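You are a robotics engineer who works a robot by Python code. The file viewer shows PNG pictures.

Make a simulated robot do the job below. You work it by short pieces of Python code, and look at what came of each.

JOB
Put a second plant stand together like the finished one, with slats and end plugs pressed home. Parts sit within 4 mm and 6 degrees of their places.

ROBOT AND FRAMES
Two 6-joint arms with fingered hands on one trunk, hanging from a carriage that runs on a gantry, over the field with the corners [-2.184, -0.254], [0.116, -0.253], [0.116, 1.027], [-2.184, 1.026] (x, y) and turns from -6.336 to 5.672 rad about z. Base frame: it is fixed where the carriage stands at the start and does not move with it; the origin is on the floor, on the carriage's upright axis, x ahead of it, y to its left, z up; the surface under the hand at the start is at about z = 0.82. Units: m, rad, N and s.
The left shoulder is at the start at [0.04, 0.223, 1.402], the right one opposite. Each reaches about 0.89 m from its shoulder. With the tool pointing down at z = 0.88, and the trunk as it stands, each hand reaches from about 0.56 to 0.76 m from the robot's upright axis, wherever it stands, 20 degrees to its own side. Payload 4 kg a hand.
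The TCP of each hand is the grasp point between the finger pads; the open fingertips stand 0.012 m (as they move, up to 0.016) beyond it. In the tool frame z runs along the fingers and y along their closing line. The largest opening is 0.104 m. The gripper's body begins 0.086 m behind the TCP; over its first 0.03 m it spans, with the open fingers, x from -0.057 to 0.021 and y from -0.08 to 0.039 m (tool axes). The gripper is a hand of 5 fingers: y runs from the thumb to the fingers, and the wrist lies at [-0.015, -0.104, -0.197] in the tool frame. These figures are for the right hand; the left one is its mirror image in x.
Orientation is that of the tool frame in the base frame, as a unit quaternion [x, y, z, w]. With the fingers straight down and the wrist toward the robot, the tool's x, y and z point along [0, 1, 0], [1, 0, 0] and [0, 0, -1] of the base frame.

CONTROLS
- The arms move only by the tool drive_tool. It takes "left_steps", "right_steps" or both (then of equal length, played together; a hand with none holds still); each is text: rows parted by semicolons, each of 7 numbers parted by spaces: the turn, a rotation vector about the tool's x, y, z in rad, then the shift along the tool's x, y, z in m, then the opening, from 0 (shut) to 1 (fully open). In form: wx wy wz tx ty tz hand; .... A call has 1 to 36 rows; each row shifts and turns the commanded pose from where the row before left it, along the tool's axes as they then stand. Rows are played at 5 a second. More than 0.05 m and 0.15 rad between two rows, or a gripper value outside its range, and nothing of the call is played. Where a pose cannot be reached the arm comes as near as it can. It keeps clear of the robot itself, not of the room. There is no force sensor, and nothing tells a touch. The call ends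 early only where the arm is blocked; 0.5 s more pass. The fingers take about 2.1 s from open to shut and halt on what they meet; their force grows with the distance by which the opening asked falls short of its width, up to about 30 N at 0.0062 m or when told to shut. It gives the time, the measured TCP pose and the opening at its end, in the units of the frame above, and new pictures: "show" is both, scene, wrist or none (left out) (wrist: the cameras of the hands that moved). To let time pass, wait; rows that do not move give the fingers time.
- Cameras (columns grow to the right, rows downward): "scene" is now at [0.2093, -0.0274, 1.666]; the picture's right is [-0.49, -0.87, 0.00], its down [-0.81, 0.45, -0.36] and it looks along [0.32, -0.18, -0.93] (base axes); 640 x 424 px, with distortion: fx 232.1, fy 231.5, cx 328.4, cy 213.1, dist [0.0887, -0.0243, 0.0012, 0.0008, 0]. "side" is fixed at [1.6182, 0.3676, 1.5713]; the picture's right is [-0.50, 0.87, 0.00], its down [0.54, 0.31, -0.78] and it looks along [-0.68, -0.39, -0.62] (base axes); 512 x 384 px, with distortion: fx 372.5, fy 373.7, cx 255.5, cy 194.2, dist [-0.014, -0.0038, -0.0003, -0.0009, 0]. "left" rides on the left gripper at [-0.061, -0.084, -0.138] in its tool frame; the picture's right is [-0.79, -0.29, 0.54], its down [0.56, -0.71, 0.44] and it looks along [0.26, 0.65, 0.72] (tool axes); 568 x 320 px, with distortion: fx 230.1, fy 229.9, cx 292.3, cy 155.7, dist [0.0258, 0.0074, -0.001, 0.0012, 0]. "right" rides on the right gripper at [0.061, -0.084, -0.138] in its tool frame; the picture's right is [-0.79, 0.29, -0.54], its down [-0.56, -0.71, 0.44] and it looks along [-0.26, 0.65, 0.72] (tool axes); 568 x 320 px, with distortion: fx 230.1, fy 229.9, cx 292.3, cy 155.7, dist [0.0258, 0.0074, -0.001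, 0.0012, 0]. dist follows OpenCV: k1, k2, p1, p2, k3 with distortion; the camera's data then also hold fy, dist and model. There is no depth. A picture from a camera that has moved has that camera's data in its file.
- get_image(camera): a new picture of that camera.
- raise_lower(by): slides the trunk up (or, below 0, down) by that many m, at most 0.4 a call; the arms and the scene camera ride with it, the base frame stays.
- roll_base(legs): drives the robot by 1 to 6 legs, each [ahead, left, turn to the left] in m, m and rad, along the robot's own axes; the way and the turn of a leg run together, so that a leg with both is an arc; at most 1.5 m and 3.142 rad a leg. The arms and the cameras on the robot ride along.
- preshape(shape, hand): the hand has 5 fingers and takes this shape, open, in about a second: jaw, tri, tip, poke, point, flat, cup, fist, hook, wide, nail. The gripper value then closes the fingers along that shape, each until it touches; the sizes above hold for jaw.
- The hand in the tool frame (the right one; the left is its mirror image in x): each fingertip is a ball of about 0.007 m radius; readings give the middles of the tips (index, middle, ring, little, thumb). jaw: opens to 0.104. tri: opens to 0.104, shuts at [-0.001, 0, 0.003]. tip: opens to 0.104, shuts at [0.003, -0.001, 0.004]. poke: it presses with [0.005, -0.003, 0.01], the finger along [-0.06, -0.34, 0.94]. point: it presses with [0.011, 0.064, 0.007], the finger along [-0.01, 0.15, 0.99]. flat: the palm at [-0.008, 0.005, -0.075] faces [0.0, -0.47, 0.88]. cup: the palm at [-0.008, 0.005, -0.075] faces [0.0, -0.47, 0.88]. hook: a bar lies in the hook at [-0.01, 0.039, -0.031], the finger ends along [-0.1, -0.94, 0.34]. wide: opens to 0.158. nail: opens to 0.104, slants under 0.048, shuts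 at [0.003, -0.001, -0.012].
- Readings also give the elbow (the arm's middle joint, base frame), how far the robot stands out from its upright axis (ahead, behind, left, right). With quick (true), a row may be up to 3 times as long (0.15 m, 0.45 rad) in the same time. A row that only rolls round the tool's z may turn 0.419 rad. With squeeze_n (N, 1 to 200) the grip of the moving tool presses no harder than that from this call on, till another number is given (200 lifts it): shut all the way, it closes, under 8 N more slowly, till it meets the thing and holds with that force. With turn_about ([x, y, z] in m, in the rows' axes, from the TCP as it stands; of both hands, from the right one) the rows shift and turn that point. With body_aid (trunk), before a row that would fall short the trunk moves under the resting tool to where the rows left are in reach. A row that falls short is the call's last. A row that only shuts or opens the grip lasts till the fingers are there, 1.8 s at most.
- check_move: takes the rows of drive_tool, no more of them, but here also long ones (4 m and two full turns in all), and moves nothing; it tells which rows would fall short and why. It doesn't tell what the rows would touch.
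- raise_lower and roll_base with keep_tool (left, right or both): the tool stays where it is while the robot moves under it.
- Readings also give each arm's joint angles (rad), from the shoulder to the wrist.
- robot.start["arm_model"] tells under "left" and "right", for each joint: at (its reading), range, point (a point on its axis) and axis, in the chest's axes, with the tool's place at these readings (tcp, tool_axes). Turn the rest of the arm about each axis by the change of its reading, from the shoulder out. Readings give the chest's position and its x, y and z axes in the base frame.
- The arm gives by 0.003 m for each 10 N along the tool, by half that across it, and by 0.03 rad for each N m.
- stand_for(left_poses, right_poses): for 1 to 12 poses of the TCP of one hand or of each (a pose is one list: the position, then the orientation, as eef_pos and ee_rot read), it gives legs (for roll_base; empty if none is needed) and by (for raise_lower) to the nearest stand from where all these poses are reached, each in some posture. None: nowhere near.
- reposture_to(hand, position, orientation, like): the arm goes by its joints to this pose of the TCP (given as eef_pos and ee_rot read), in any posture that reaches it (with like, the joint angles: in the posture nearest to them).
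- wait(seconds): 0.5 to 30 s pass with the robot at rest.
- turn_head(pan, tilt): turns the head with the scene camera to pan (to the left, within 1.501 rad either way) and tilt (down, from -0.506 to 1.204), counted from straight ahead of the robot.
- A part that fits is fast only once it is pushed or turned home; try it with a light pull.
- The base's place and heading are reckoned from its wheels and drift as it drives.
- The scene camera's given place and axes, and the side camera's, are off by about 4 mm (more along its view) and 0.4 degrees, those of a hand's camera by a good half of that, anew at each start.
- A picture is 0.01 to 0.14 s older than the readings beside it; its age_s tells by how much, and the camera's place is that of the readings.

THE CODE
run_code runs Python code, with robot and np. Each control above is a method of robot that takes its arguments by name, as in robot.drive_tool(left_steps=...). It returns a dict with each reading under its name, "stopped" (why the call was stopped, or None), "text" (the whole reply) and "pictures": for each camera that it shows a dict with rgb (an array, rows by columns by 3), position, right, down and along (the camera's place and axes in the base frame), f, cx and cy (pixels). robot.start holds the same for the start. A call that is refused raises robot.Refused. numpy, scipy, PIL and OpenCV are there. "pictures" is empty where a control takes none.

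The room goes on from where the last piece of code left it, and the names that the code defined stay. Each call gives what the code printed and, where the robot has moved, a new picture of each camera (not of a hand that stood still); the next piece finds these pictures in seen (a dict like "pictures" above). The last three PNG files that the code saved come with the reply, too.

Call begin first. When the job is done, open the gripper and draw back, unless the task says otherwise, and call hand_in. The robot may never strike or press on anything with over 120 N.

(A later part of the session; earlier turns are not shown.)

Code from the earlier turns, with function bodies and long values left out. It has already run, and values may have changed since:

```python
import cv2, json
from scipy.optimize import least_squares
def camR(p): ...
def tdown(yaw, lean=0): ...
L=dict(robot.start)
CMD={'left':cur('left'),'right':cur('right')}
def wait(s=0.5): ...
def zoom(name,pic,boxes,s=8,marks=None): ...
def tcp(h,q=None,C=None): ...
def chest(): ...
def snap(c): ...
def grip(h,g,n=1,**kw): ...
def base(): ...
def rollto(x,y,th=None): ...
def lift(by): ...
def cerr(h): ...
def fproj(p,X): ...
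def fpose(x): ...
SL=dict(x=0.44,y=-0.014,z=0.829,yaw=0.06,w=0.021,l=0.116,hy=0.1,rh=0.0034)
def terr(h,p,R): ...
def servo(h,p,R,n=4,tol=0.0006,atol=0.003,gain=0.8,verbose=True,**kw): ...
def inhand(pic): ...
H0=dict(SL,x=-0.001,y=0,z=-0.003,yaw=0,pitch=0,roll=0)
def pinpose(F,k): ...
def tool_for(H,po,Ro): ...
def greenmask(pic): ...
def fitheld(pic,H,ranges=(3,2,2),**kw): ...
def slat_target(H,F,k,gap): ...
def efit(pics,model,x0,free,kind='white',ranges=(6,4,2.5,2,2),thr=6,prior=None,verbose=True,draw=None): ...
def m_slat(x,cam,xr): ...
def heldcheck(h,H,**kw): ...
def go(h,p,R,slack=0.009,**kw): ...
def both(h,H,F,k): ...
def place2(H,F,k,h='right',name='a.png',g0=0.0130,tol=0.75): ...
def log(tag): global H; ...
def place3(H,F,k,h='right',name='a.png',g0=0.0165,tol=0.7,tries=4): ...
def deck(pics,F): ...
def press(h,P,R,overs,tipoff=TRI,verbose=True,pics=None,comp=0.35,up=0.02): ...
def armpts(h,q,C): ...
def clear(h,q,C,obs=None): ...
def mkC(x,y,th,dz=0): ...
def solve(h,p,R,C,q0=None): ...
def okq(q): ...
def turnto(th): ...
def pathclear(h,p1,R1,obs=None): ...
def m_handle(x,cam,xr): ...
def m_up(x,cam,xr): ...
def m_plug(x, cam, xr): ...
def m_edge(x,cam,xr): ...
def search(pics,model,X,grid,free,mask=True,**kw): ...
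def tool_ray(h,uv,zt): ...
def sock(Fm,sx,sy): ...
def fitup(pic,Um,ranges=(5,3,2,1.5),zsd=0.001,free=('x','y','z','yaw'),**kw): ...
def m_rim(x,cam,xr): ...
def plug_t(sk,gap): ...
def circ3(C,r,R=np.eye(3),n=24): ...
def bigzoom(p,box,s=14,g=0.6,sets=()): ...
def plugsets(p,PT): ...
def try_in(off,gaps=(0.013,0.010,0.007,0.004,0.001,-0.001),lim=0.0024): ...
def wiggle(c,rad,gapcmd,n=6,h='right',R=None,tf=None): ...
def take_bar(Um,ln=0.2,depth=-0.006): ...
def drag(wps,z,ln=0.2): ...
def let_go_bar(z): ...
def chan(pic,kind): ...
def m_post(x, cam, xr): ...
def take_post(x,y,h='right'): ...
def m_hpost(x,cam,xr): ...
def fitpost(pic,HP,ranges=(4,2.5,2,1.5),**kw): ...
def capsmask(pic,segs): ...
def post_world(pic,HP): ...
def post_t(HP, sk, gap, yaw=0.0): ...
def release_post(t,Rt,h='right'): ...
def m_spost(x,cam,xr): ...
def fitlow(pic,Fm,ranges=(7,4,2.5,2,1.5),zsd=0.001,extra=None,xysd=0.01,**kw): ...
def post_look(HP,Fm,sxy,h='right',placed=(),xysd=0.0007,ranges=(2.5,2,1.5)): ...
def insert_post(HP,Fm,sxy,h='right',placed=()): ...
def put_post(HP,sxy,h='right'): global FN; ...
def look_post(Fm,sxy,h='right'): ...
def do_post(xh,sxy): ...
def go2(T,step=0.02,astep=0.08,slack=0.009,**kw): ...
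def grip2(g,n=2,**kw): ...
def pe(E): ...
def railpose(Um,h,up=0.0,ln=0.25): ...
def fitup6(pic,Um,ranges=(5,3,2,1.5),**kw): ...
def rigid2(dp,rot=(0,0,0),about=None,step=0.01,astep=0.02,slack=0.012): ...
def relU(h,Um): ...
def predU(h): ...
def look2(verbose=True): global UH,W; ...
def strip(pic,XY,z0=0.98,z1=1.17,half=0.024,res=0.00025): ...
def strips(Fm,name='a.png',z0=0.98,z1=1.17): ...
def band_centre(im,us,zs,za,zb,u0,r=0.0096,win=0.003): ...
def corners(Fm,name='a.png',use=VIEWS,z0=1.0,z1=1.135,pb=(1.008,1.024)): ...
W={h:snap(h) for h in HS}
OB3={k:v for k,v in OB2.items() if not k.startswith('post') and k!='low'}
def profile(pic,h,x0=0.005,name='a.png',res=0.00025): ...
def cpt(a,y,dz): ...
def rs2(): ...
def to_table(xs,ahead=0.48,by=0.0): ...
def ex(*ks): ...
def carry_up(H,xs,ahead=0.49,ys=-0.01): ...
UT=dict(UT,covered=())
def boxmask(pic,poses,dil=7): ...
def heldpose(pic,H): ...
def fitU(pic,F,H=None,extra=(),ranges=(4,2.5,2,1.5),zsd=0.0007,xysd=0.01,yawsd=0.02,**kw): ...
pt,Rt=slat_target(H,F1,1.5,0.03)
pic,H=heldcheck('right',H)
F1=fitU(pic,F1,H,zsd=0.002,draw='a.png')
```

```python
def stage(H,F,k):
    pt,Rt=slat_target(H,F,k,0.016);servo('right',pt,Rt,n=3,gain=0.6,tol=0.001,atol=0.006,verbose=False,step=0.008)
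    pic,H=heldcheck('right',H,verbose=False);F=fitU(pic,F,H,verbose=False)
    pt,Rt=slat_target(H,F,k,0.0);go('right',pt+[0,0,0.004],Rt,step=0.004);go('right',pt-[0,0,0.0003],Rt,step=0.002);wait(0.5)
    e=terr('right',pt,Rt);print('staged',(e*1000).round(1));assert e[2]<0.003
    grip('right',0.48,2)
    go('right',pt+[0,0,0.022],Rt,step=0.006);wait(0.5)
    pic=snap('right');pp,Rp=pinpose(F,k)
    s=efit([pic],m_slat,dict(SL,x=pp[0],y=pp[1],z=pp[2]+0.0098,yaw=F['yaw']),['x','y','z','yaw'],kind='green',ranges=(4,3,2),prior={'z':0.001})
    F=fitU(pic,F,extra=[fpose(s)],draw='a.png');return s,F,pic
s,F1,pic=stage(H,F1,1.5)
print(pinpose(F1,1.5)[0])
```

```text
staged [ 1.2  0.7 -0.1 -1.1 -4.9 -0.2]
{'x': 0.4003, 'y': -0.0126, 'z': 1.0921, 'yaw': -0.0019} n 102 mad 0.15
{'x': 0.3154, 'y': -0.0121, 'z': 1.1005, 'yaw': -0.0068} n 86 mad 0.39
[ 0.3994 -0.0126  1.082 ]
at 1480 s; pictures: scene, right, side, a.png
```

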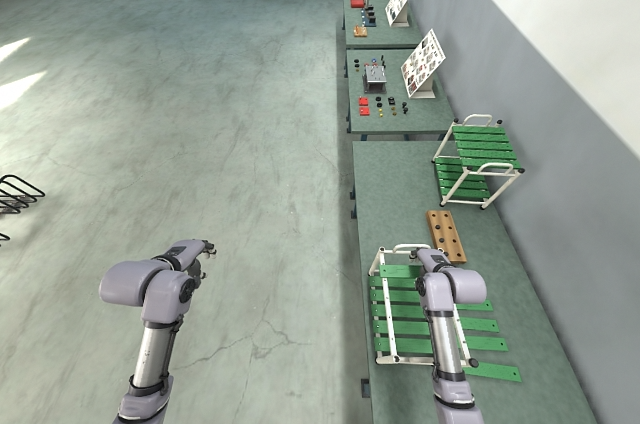

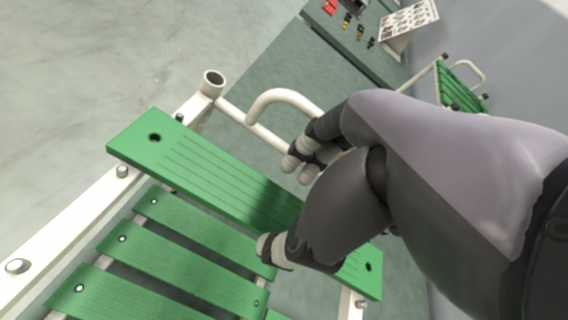

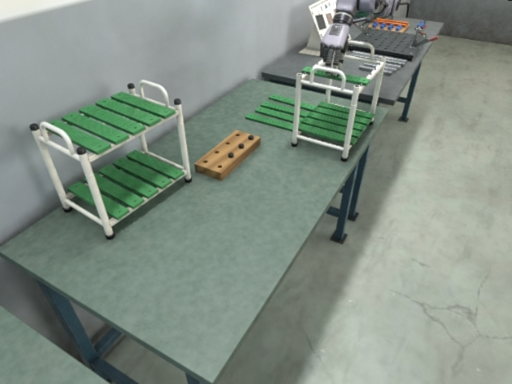

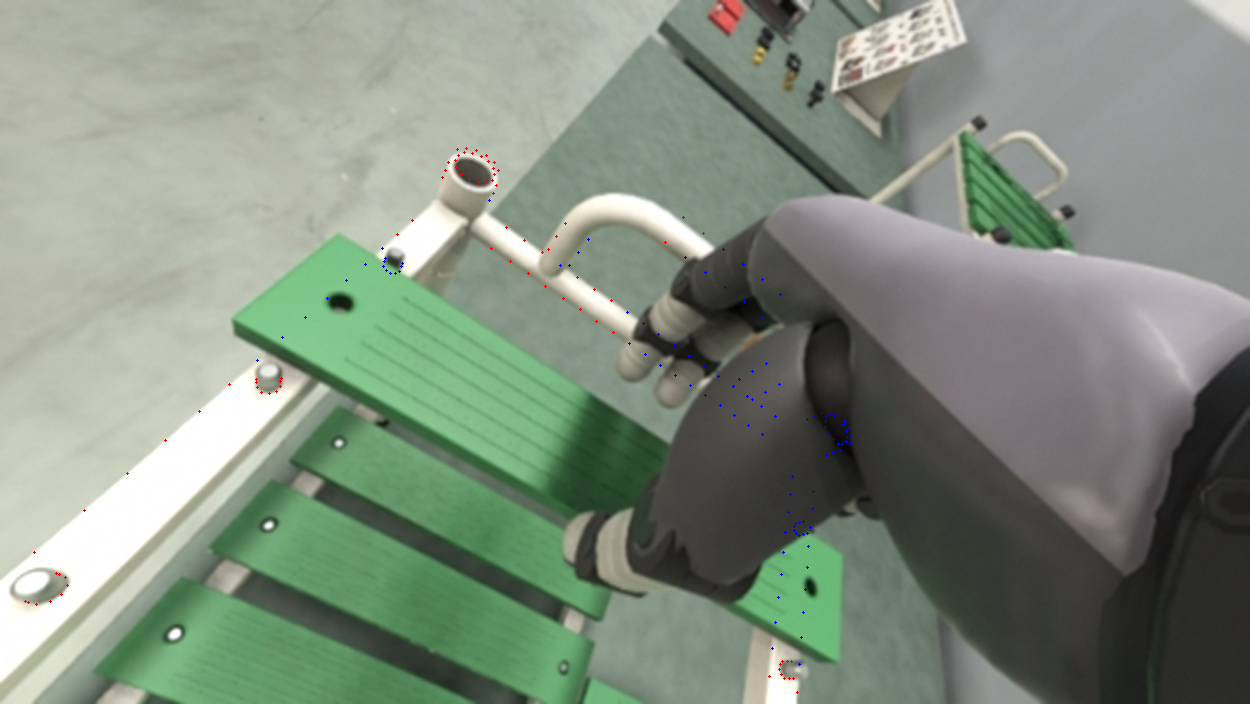

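```python
P1=[pic]
o,R=fpose(s)
Hd=dict(H0,x=-0.0005,y=0.075,z=0.002);pg,Rg=tool_for(Hd,o,R)
go('right',pg+[0,0,0.03],Rg,step=0.015);wait(0.5);P1.append(snap('right'))
go('right',pg+[-0.06,0,0.04],Rg,step=0.015);wait(0.5);P1.append(snap('right'))
go('right',pg+[0,0,0.02],Rg,step=0.015);wait(0.5);P1.append(snap('right'))
PM=[dict(p,mask=boxmask(p,[fpose(s)])) for p in P1]
for p in P1: fitU(p,F1,extra=[fpose(s)])
F2=efit(PM,m_up,F1,['x','y','z','yaw','w','dr','rp','hy','Ly','Lx','pp'],ranges=(4,2.5,2,1.5),draw='a.png')
```

```text
{'x': 0.3154, 'y': -0.0121, 'z': 1.1005, 'yaw': -0.0067} n 85 mad 0.38
{'x': 0.3208, 'y': -0.0141, 'z': 1.0956, 'yaw': 0.0219} n 82 mad 0.52
{'x': 0.3146, 'y': -0.0111, 'z': 1.0988, 'yaw': -0.0078} n 104 mad 0.45
{'x': 0.3184, 'y': -0.0137, 'z': 1.0969, 'yaw': 0.0141} n 76 mad 0.77
{'x': 0.3158, 'y': -0.0117, 'z': 1.0985, 'yaw': -0.0038, 'w': 0.007, 'dr': 0.0167, 'rp': 0.0028, 'hy': 0.0553, 'Ly': 0.0995, 'Lx': 0.1597, 'pp': 0.0559} n 327 mad 0.72
at 1485 s; pictures: scene, right, side, a.png
```

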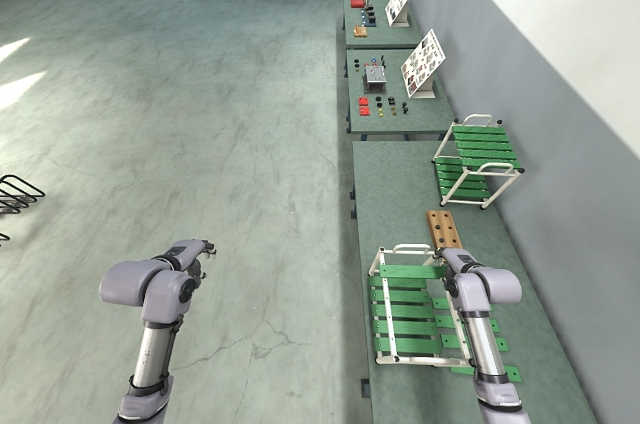

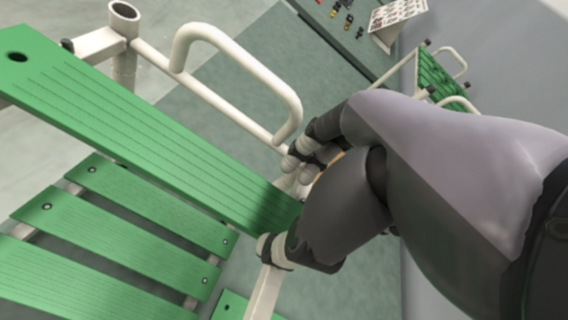

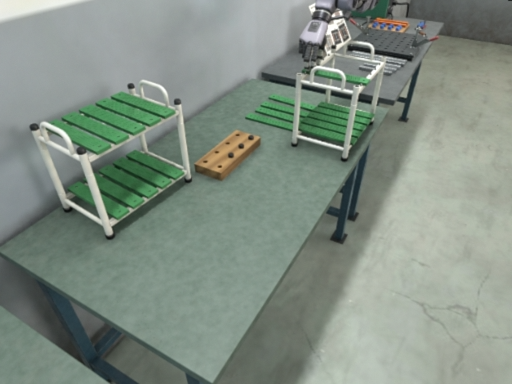

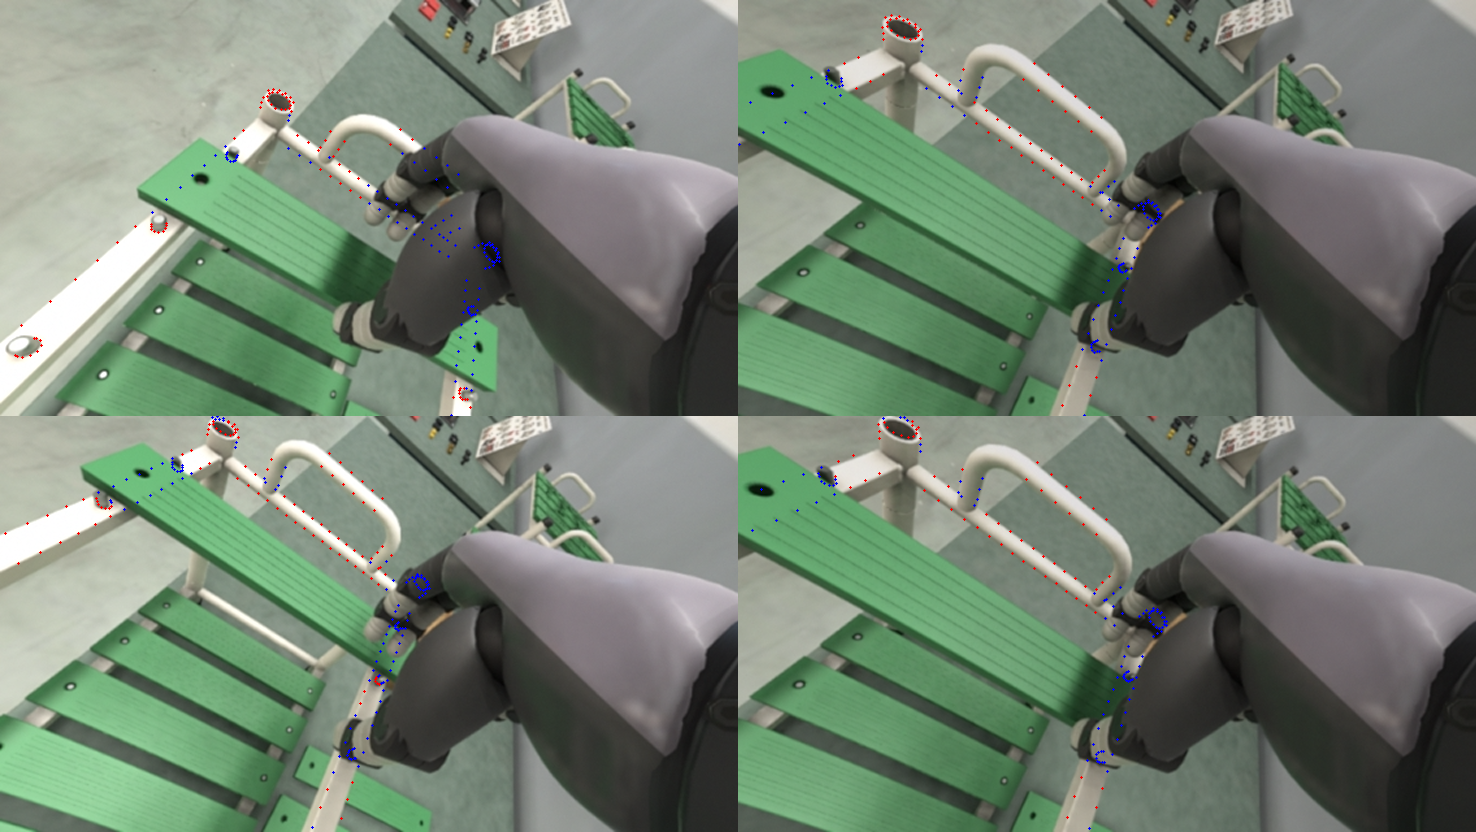

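```python
p,R=CMD['right'];o,Rs=fpose(s)
go('right',[o[0],o[1]+0.0,1.125],R,step=0.015)
b=base();rollto(b[0],b[1]+0.075);rs2()
wait(0.5);pic=snap('right')
s=efit([pic],m_slat,s,['x','y','z','yaw'],kind='green',ranges=(7,4,3,2),prior={'z':0.001})
F1=fitU(pic,F1,extra=[fpose(s)],ranges=(7,4,2.5,2,1.5))
o,Rs=fpose(s)
Hd=dict(H0,x=-0.0005,y=-0.077,z=0.002);pg,Rg=tool_for(Hd,o,Rs)
go('right',pg+[0,0,0.018],Rg,step=0.01);wait(0.5);pic=snap('right')
s=efit([pic],m_slat,s,['x','y','z','yaw'],kind='green',ranges=(4,3,2),prior={'z':0.001},draw='b.png')
F1=fitU(pic,F1,extra=[fpose(s)],draw='a.png')
```

```text
base [-0.0946  0.3517  0.0039] [-0.098, 0.3546, 0.005]
{'x': 0.4001, 'y': -0.0127, 'z': 1.093, 'yaw': -0.0011} n 91 mad 0.24
{'x': 0.316, 'y': -0.0121, 'z': 1.0991, 'yaw': -0.0045} n 48 mad 0.14
{'x': 0.4005, 'y': -0.0132, 'z': 1.0934, 'yaw': -0.0003} n 89 mad 0.21
{'x': 0.3169, 'y': -0.0128, 'z': 1.0986, 'yaw': -0.0041} n 37 mad 0.09
at 1490 s; pictures: scene, right, left, side, b.png, a.png
```

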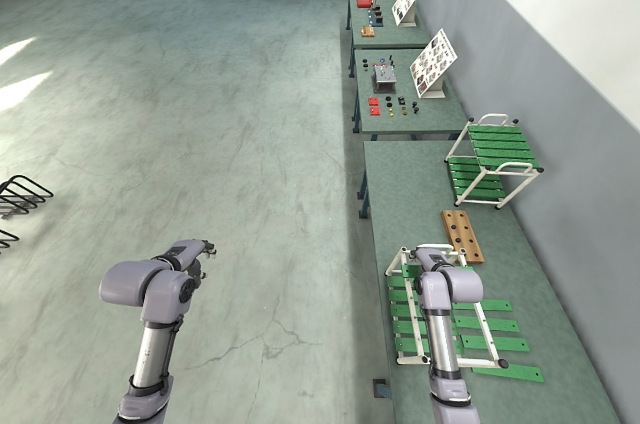

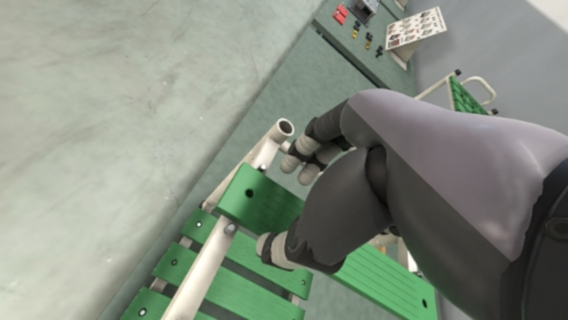

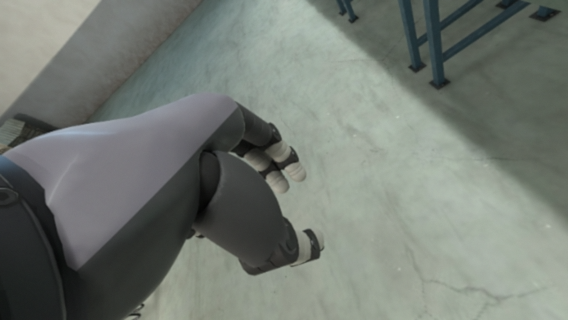

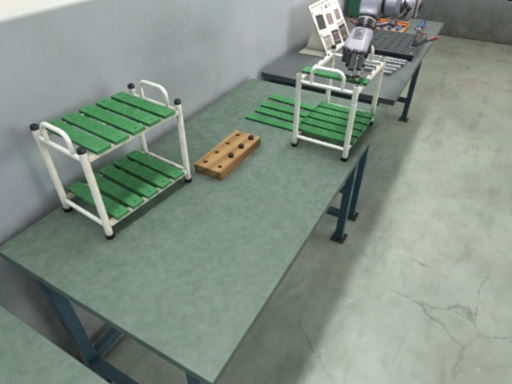

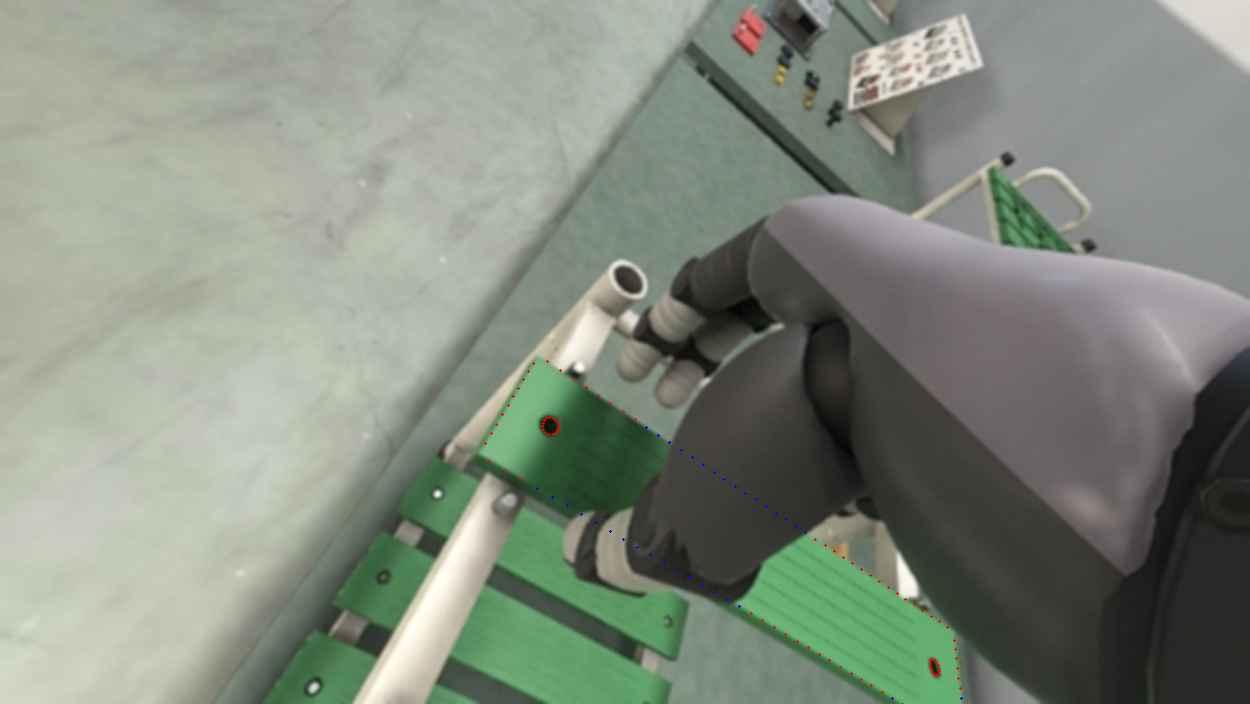

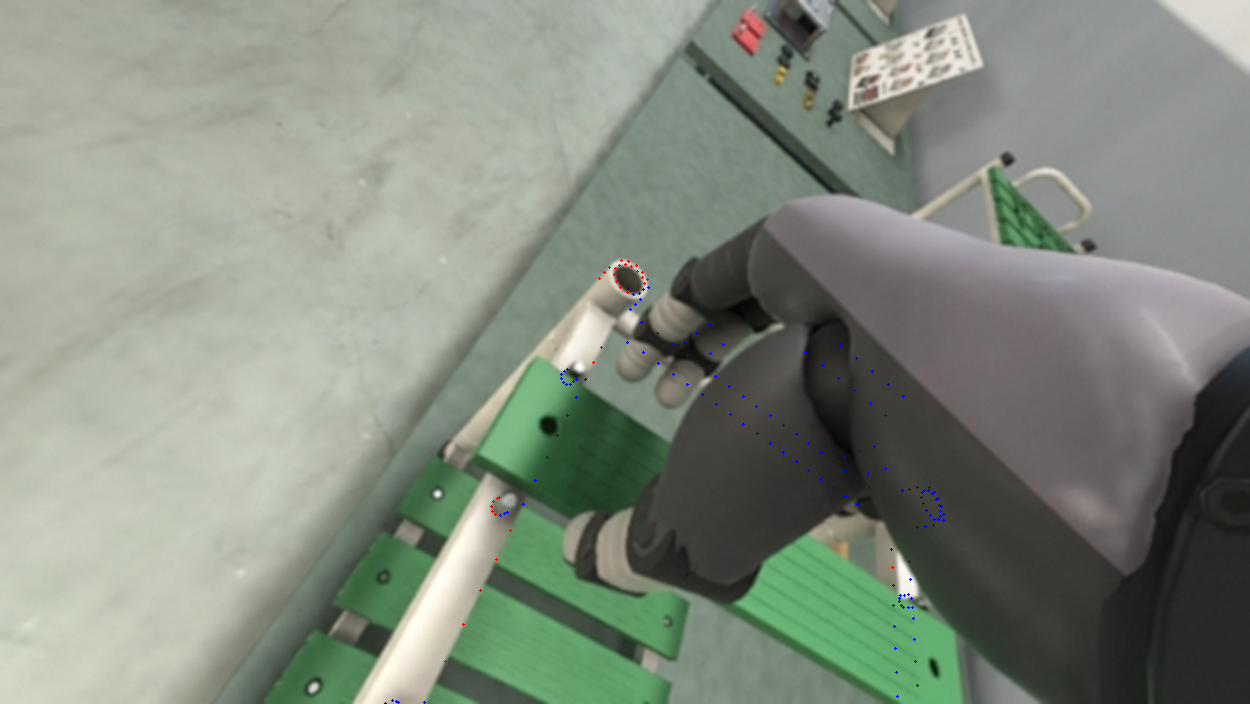

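```python
F1=dict(F1,x=0.3156,y=-0.0126,z=1.1017,yaw=-0.0053)
o,Rs=fpose(s);pg,Rg=tool_for(Hd,o,Rs)
servo('right',pg+[0,0,0.012],Rg,n=3,gain=0.6,tol=0.0008,atol=0.005,step=0.004)
go('right',pg,Rg,step=0.003);wait(0.5);print((terr('right',pg,Rg)*1000).round(1))
grip('right',0,3,squeeze_n=22)
pic,H=heldcheck('right',Hd);print(L['right_opening'])
go('right',pg+[0,0,0.006],Rg,step=0.002);wait(0.5)
for i in range(4):
    pic,H=heldcheck('right',H,ranges=(6,4,2,2));print(L['right_opening'],cerr('right'));wait(2)
```

```text
servo [-0.3  0.3 -0.1  3.7 -0.6  2.3]
[-1.2 -1.4 -1.6  2.6 -0.6  1.2]
{'x': 0.002, 'y': -0.0765, 'z': 0.0005, 'yaw': -0.0117, 'pitch': -0.0216, 'roll': -0.0268} n 68 mad 0.12
0.0339
{'x': -0.0039, 'y': -0.0745, 'z': 0.0072, 'yaw': -0.0202, 'pitch': 0.0956, 'roll': -0.0051} n 61 mad 0.09
0.0341 [ 0.1  0.   0.2  4.  -2.6  1.3]
{'x': -0.0039, 'y': -0.0745, 'z': 0.0072, 'yaw': -0.0201, 'pitch': 0.0968, 'roll': -0.0054} n 61 mad 0.07
0.0341 [ 0.1  0.   0.2  4.  -2.6  1.3]
{'x': -0.0065, 'y': -0.0736, 'z': 0.0083, 'yaw': -0.0505, 'pitch': 0.0987, 'roll': -0.0119} n 57 mad 0.08
Traceback (most recent call last):
  File "code127", line 9, in <module>
    pic,H=heldcheck('right',H,ranges=(6,4,2,2));print(L['right_opening'],cerr('right'));wait(2)
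          ~~~~~~~~~^^^^^^^^^^^^^^^^^^^^^^^^^^^^
  File "code35", line 4, in heldcheck
    pic=snap(h);H2=fitheld(pic,H,**kw);assert H2['_n']>60 and H2['_mad']<0.4,'bad held fit'
                                              ^^^^^^^^^^^^^^^^^^^^^^^^^^^^^^
AssertionError: bad held fit
at 1500 s; pictures: scene, right, side
```

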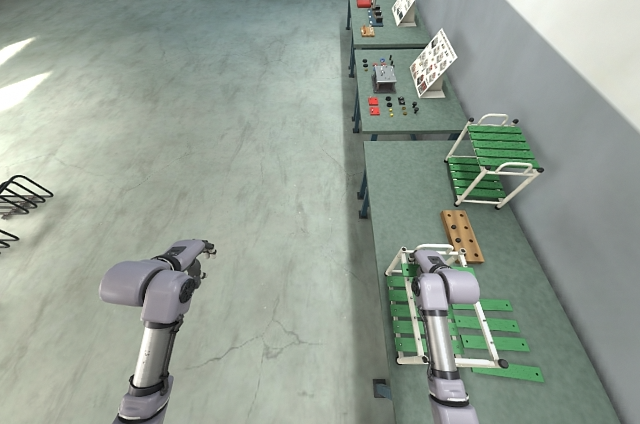

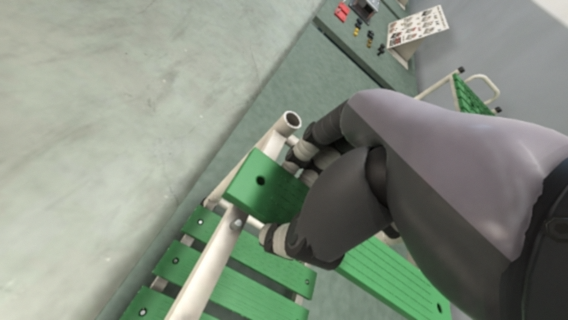

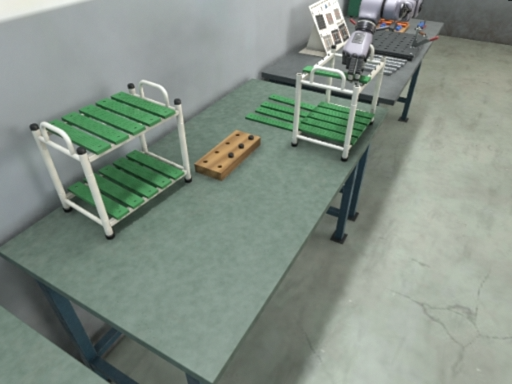

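```python
pic=snap('right');H2=fitheld(pic,H,ranges=(6,4,2,2),draw='a.png')
print(L['right_fingertips'],L['right_opening'])
zoom('b.png',snap('side'),[(290,20,400,110)],8)
```

```text
{'x': -0.0065, 'y': -0.0737, 'z': 0.0082, 'yaw': -0.0505, 'pitch': 0.0989, 'roll': -0.012} n 57 mad 0.09
[[0.0078, 0.0242, 0.004], [-0.0101, 0.0255, 0.0022], [-0.0265, -0.0042, -0.0661], [-0.043, -0.0075, -0.0697], [0.0012, -0.0263, 0.0032]] 0.0334
at 1500 s; pictures: a.png, b.png
```

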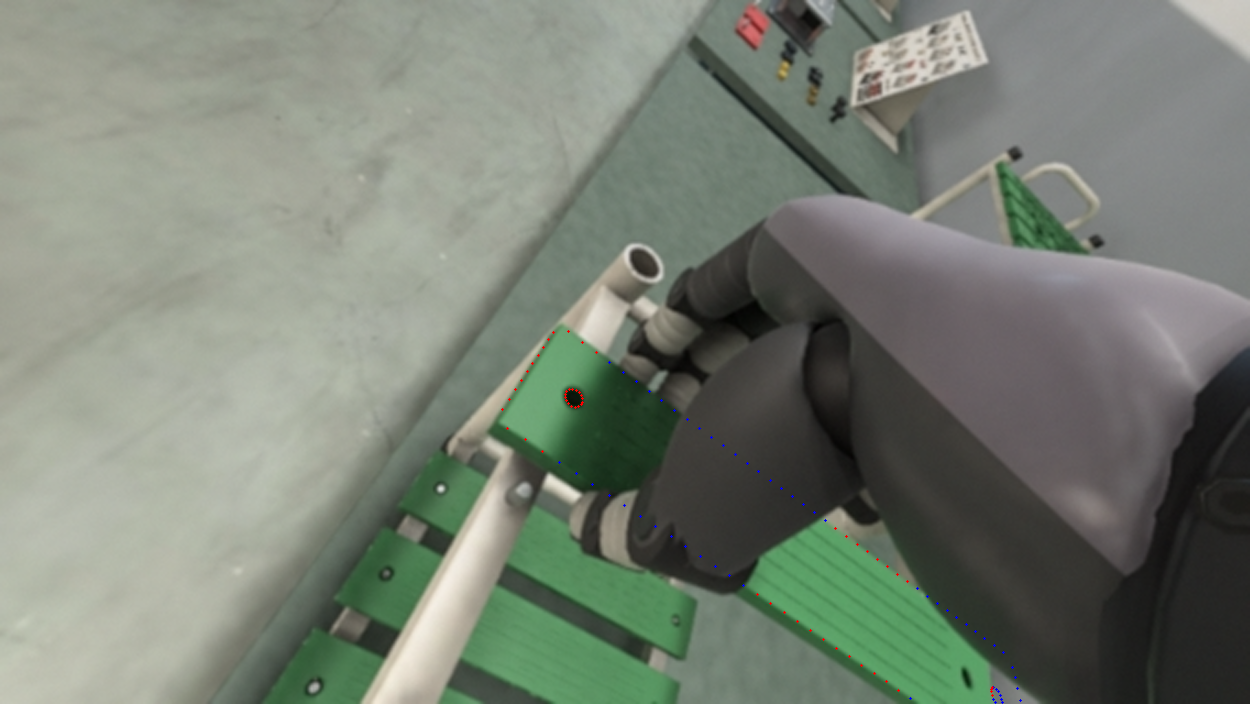

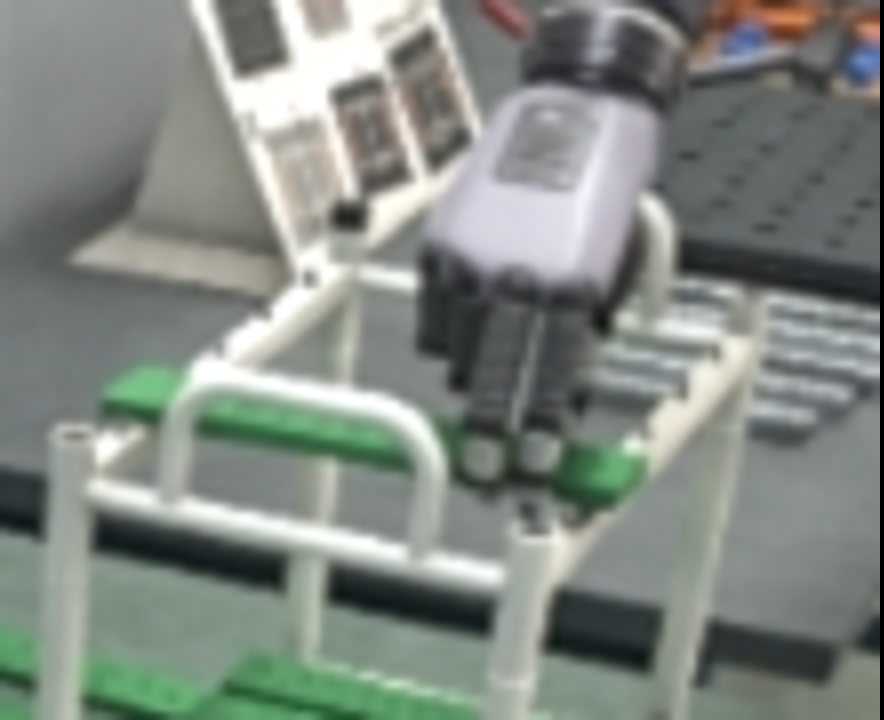

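```python
def holec(pic,uv,r=9):
    g=pic['rgb'][...,1].astype(float);u,v=int(round(uv[0])),int(round(uv[1]))
    y0,y1,x0,x1=max(v-r,0),min(v+r+1,g.shape[0]),max(u-r,0),min(u+r+1,g.shape[1])
    w=cv2.GaussianBlur(g,(0,0),1.2)[y0:y1,x0:x1];gm=greenmask(pic)[y0:y1,x0:x1]>0
    bg=cv2.morphologyEx(cv2.GaussianBlur(g,(0,0),0.8),cv2.MORPH_CLOSE,np.ones((13,13)))[y0:y1,x0:x1]
    d=(bg-w)/np.maximum(bg,1)*gm;j,i=np.unravel_index(np.argmax(d),d.shape)
    yy,xx=np.mgrid[:d.shape[0],:d.shape[1]];m=np.clip(d-0.4*d.max(),0,None)*((yy-j)**2+(xx-i)**2<36)
    return np.array([x0+(m*xx).sum()/m.sum(),y0+(m*yy).sum()/m.sum()])
def fitoff(pic,H,yg,zg=0.002,r=11,**kw):
    q=inhand(pic);q['_R']=camR(q);o,R=fpose(H)
    hs=[holec(pic,fproj(q,(o+R@[0,sg*0.1,-0.001])[None])[0],r) for sg in(1,-1)]
    def res(v):
        o,R=fpose(dict(H,x=v[0],y=v[1],z=v[2],yaw=v[3],roll=v[4],pitch=0))
        return np.r_[(fproj(q,np.array([o+R@[0,sg*0.1,-0.001] for sg in(1,-1)]))-np.array(hs)).ravel(),((o+R@[0,yg,0])[2]-zg)/0.002]
    v=least_squares(res,[H['x'],H['y'],H['z'],H['yaw'],H['roll']],x_scale=0.001).x
    return fitheld(pic,dict(H,x=v[0],y=v[1],z=v[2],yaw=v[3],roll=v[4],pitch=0),ranges=(3,2,1.5),**kw)
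H=fitoff(pic,dict(Hd,yaw=-0.03,roll=0.03,z=0),0.077,draw='a.png')
o,R=heldpose(pic,H);print([(o+R@[0,sg*.1,-0.0098]).round(4) for sg in(1,-1)],pinpose(F1,1.5)[0])
```

```text
{'x': -0.0005, 'y': -0.0758, 'z': -0.0018, 'yaw': -0.0415, 'pitch': -0.0116, 'roll': 0.0059} n 75 mad 0.11
[array([0.4044, 0.0884, 1.0858]), array([ 0.3965, -0.1114,  1.0847])] [ 0.3996 -0.013   1.0832]
at 1500 s; pictures: a.png
```

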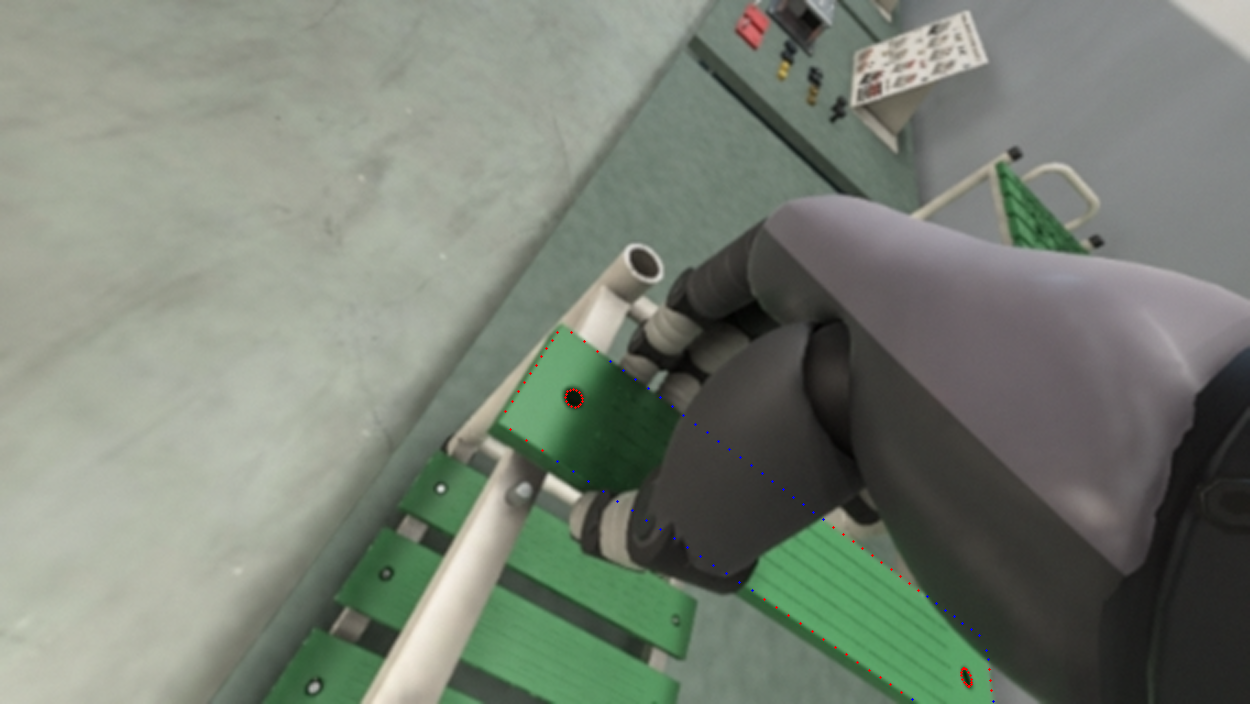

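```python
def ends(pic,H,F,k):
    o,R=heldpose(pic,H);pp,Rp=pinpose(F,k)
    return np.array([Rp.T@(o+R@[0,sg*.1,-0.0098]-(pp+Rp@[0,sg*.1,0])) for sg in(1,-1)])*1000
for up in(0.010,0.014,0.018):
    go('right',pg+[0,0,up],Rg,step=0.002);wait(0.5)
    pic=snap('right');H=fitoff(pic,H,0.077,zg=0.0);print(ends(pic,H,F1,1.5).round(1).tolist(),L['right_opening'])
for i in range(3):
    wait(2);pic=snap('right');H=fitoff(pic,H,0.077,zg=0.0,draw='a.png');print(ends(pic,H,F1,1.5).round(1).tolist(),L['right_opening'])
zoom('b.png',snap('side'),[(290,20,400,110)],8)
```

```text
{'x': 0.0012, 'y': -0.0764, 'z': -0.0019, 'yaw': -0.0194, 'pitch': -0.0119, 'roll': 0.0055} n 72 mad 0.14
[[4.6, 0.9, 7.6], [1.8, 0.9, 6.7]] 0.0333
{'x': 0.0015, 'y': -0.0765, 'z': -0.0024, 'yaw': -0.0206, 'pitch': -0.0152, 'roll': 0.0026} n 71 mad 0.13
[[4.6, 0.8, 8.2], [1.7, 0.8, 8.0]] 0.0333
{'x': 0.0014, 'y': -0.0765, 'z': -0.0023, 'yaw': -0.02, 'pitch': -0.0123, 'roll': 0.0039} n 73 mad 0.12
[[4.1, 0.5, 13.3], [1.6, 0.6, 12.9]] 0.0333
{'x': 0.0012, 'y': -0.0764, 'z': -0.002, 'yaw': -0.0192, 'pitch': -0.0115, 'roll': 0.006} n 74 mad 0.15
[[3.9, 0.7, 13.9], [1.5, 0.7, 13.0]] 0.0333
{'x': 0.0012, 'y': -0.0764, 'z': -0.0019, 'yaw': -0.0186, 'pitch': -0.0107, 'roll': 0.0067} n 74 mad 0.11
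[[3.8, 0.7, 14.0], [1.5, 0.7, 13.0]] 0.0333
{'x': 0.0012, 'y': -0.0764, 'z': -0.0019, 'yaw': -0.0185, 'pitch': -0.0108, 'roll': 0.0072} n 74 mad 0.13
[[3.8, 0.7, 14.1], [1.5, 0.7, 13.0]] 0.0333
at 1511 s; pictures: scene, right, side, a.png, b.png
```

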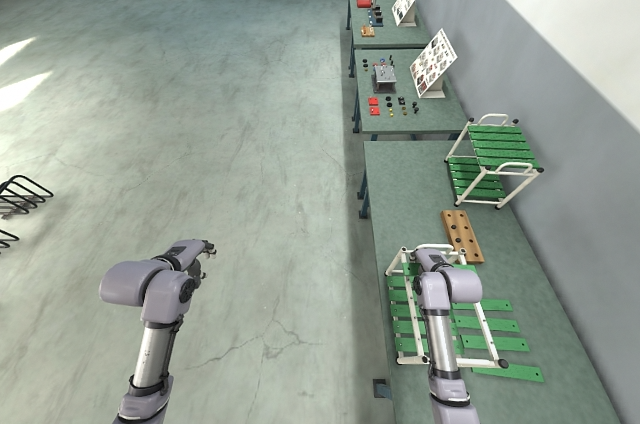

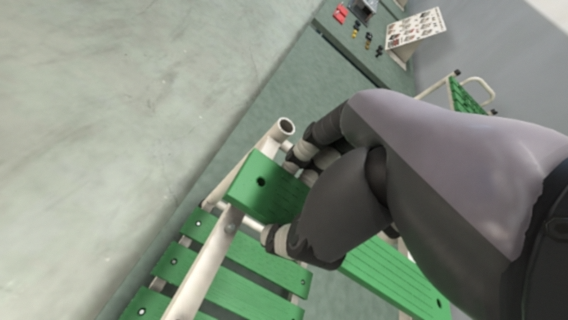

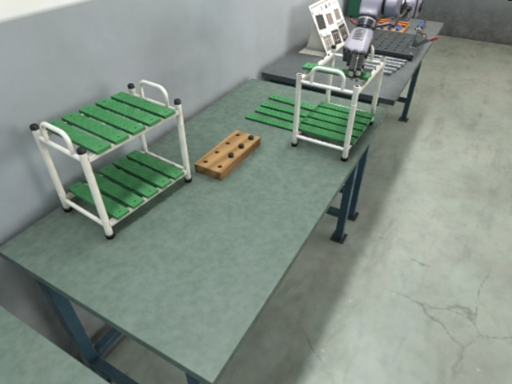

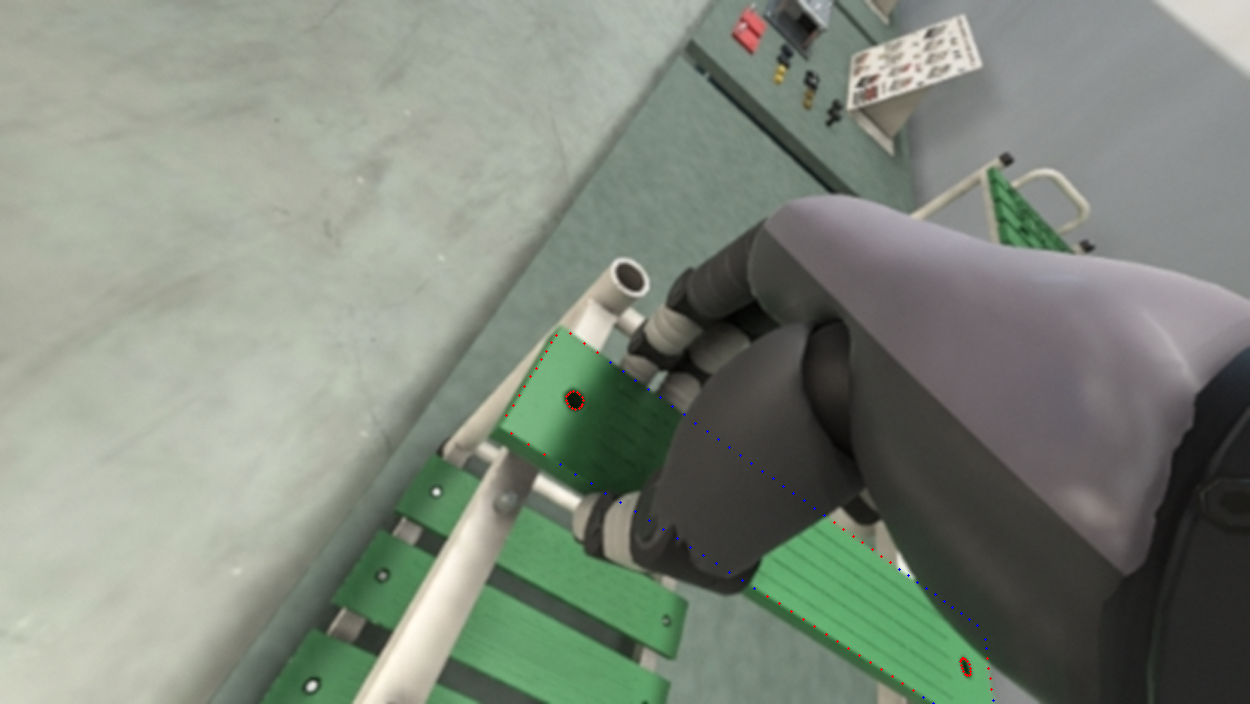

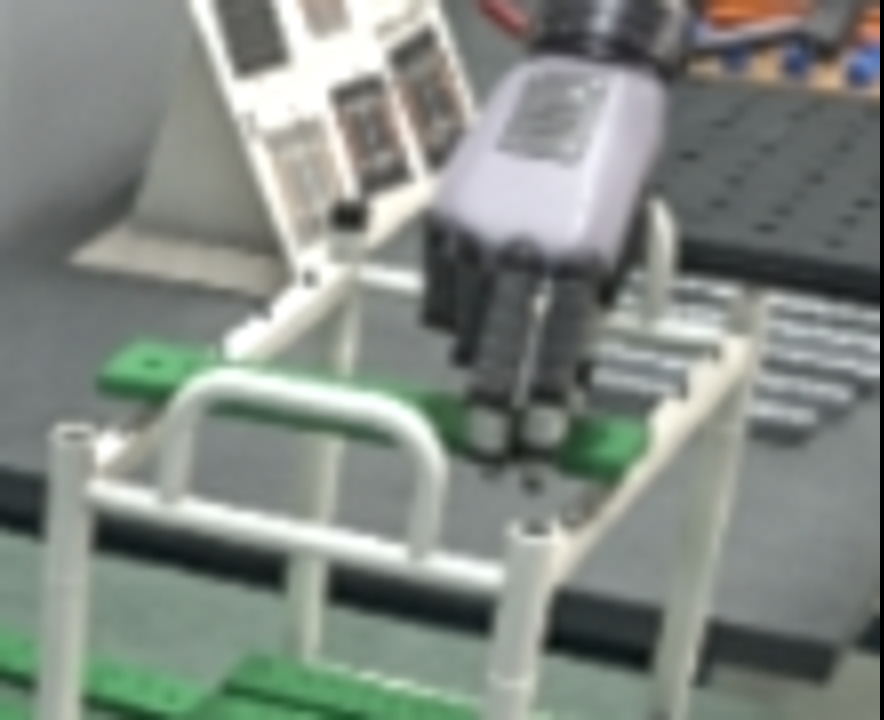

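```python
def m_sloff(x,cam,xr):
    def cv_(x):
        o,R=fpose(x);c=o-R@[0,x['yg'],0];return dict(x,x=c[0],y=c[1],z=c[2])
    return m_slat(cv_(x),cam,cv_(xr))
def fitoff2(pic,H,yg,zg,zsd=0.0001,r=11,verbose=True,**kw):
    q=inhand(pic);q['_R']=camR(q);o,R=fpose(H)
    hs=[holec(pic,fproj(q,(o+R@[0,sg*0.1,-0.001])[None])[0],r) for sg in(1,-1)]
    def res(v):
        o,R=fpose(dict(H,x=v[0],y=v[1],z=zg,yaw=v[2],roll=v[3],pitch=0))
        return (fproj(q,np.array([o+R@[0,sg*0.1-yg,-0.0005] for sg in(1,-1)]))-np.array(hs)).ravel()
    v=least_squares(res,[0,0,H['yaw'],H['roll']],x_scale=0.001).x
    if verbose: print('holes',v.round(4))
    G=efit([q],m_sloff,dict(H,x=v[0],y=v[1],z=zg,yaw=v[2],roll=v[3],pitch=0,yg=yg),['x','y','z','yaw','roll','pitch'],kind='green',ranges=(3,2,1.5),prior={'pitch':0.01,'z':zsd},verbose=verbose,**kw)
    o,R=fpose(G);c=o-R@[0,yg,0];return dict(G,x=c[0],y=c[1],z=c[2])
for zg in(-0.0015,0.001,0.003):
    H2=fitoff2(pic,H,0.077,zg,draw='a.png');print(ends(pic,H2,F1,1.5).round(1).tolist())
print(tcp('right')[0],pg)
zoom('b.png',pic,[(215,135,315,235),(390,260,470,320)],7)
```

```text
holes [ 0.0028  0.0006 -0.0215  0.0031]
{'x': 0.0027, 'y': 0.0005, 'z': -0.0015, 'yaw': -0.0189, 'roll': 0.0063, 'pitch': -0.0107} n 75 mad 0.13
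[[3.9, 0.6, 13.9], [1.5, 0.7, 13.0]]
holes [ 0.0012  0.0013 -0.0141  0.0149]
{'x': 0.0013, 'y': 0.001, 'z': 0.001, 'yaw': -0.0121, 'roll': 0.0183, 'pitch': 0.0043} n 76 mad 0.13
[[2.2, 1.2, 16.6], [1.1, 1.2, 13.3]]
holes [ 0.      0.0018 -0.0082  0.0242]
{'x': 0.0001, 'y': 0.0013, 'z': 0.0029, 'yaw': -0.0064, 'roll': 0.0275, 'pitch': 0.0187} n 76 mad 0.17
[[0.7, 1.6, 18.8], [0.8, 1.7, 13.7]]
[0.4008 0.064  1.1083] [0.401  0.0638 1.0914]
at 1511 s; pictures: a.png, b.png
```

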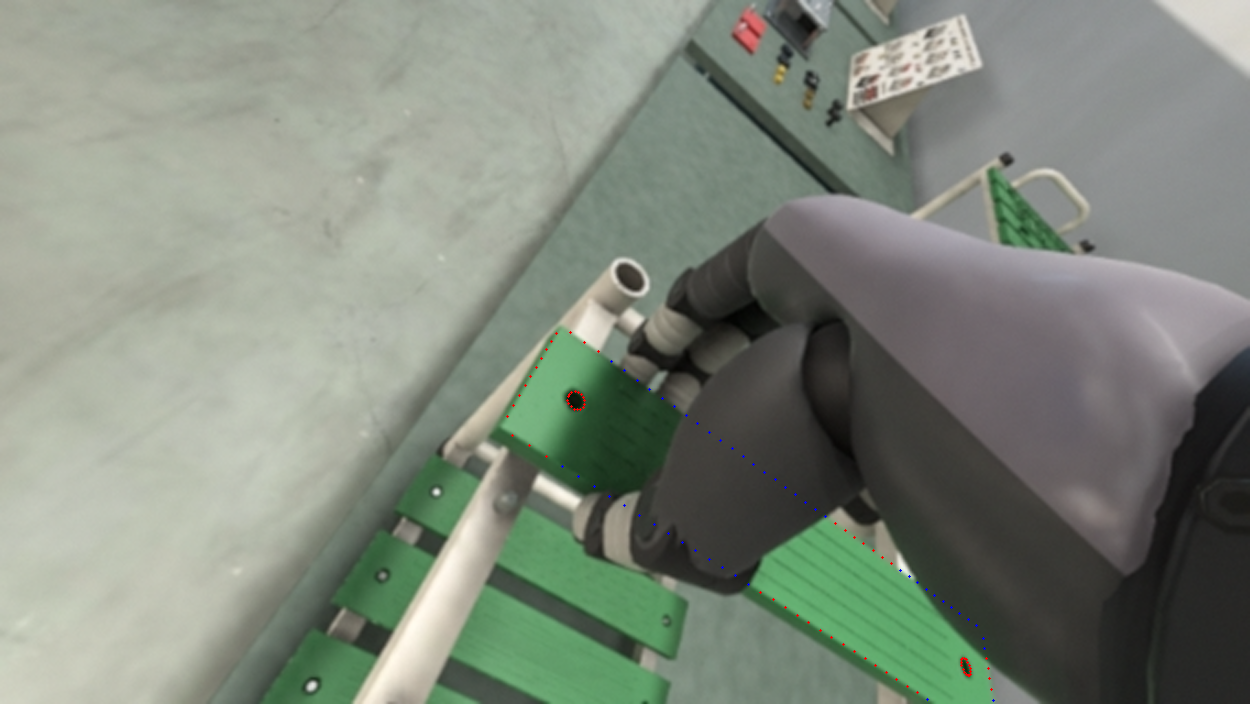

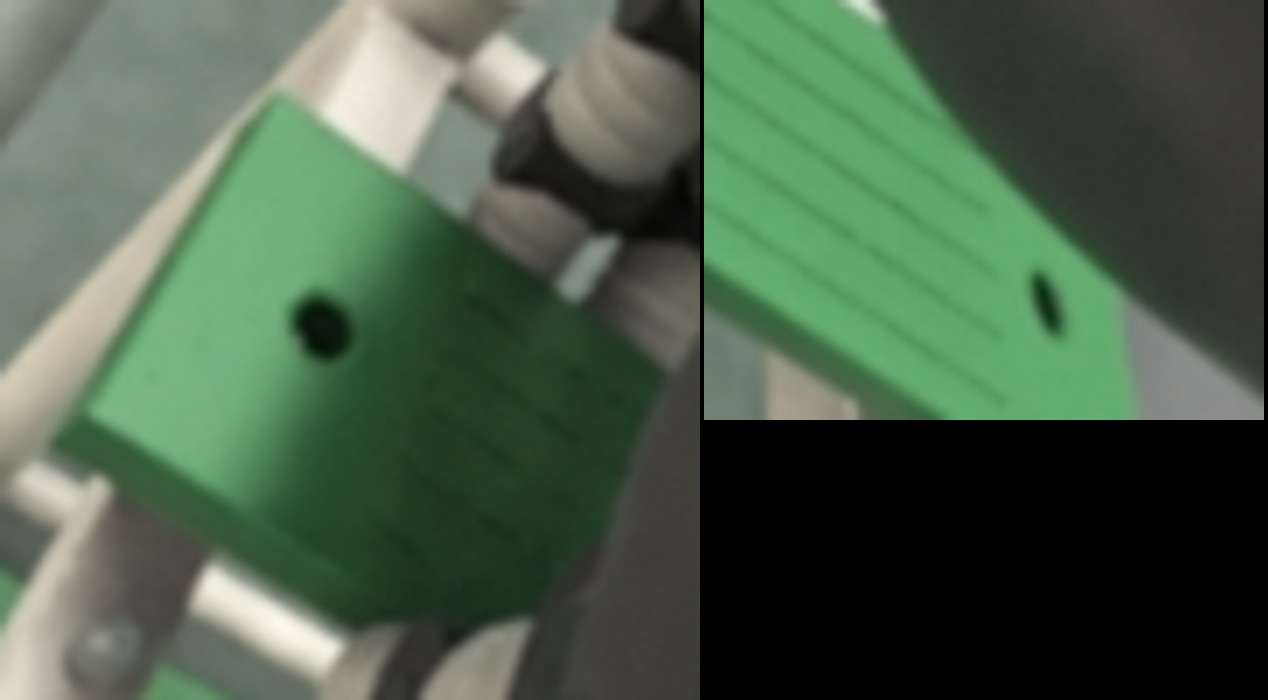

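```python
for nm,p,F0,msk in(('Wr',W['right'],UT,None),('Wl',W['left'],UT,None),('P0',P1[0],dict(F1,z=1.1005),PM[0]['mask']),('P2',P1[2],dict(F1,z=1.1005),PM[2]['mask']),('P1',P1[1],dict(F1,z=1.1005),PM[1]['mask'])):
    q=dict(p) if msk is None else dict(p,mask=msk)
    r=efit([q],m_up,F0,['x','y','z','yaw','dr','dc','hz','w'],ranges=(4,2.5,2,1.5),prior={'z':0.005,'yaw':0.02,'w':0.002},draw=nm+'.png' if nm in('Wr','P2') else None)
    print(nm,'rail top',round(r['z']-r['dr'],4),'cross',round(r['z']-r['dc'],4),'handle',round(r['z']+r['hz'],4))
```

```text
{'x': 0.3144, 'y': -0.0095, 'z': 1.1005, 'yaw': -0.0061, 'dr': 0.0168, 'dc': 0.0238, 'hz': 0.034, 'w': 0.0069} n 243 mad 0.30
Wr rail top 1.0836 cross 1.0767 handle 1.1345
{'x': 0.3143, 'y': -0.01, 'z': 1.1001, 'yaw': -0.0107, 'dr': 0.0157, 'dc': 0.0228, 'hz': 0.035, 'w': 0.0071} n 255 mad 0.26
Wl rail top 1.0844 cross 1.0773 handle 1.1351
{'x': 0.3154, 'y': -0.0121, 'z': 1.0982, 'yaw': -0.0066, 'dr': 0.0161, 'dc': 0.0205, 'hz': 0.0348, 'w': 0.0069} n 84 mad 0.24
P0 rail top 1.0822 cross 1.0777 handle 1.1331
{'x': 0.3145, 'y': -0.011, 'z': 1.097, 'yaw': -0.0088, 'dr': 0.0167, 'dc': 0.0207, 'hz': 0.0349, 'w': 0.0071} n 108 mad 0.18
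P2 rail top 1.0803 cross 1.0763 handle 1.1319
{'x': 0.3153, 'y': -0.0112, 'z': 1.098, 'yaw': -0.0082, 'dr': 0.0168, 'dc': 0.0202, 'hz': 0.0373, 'w': 0.007} n 82 mad 0.24
P1 rail top 1.0812 cross 1.0778 handle 1.1353
at 1511 s; pictures: Wr.png, P2.png
```

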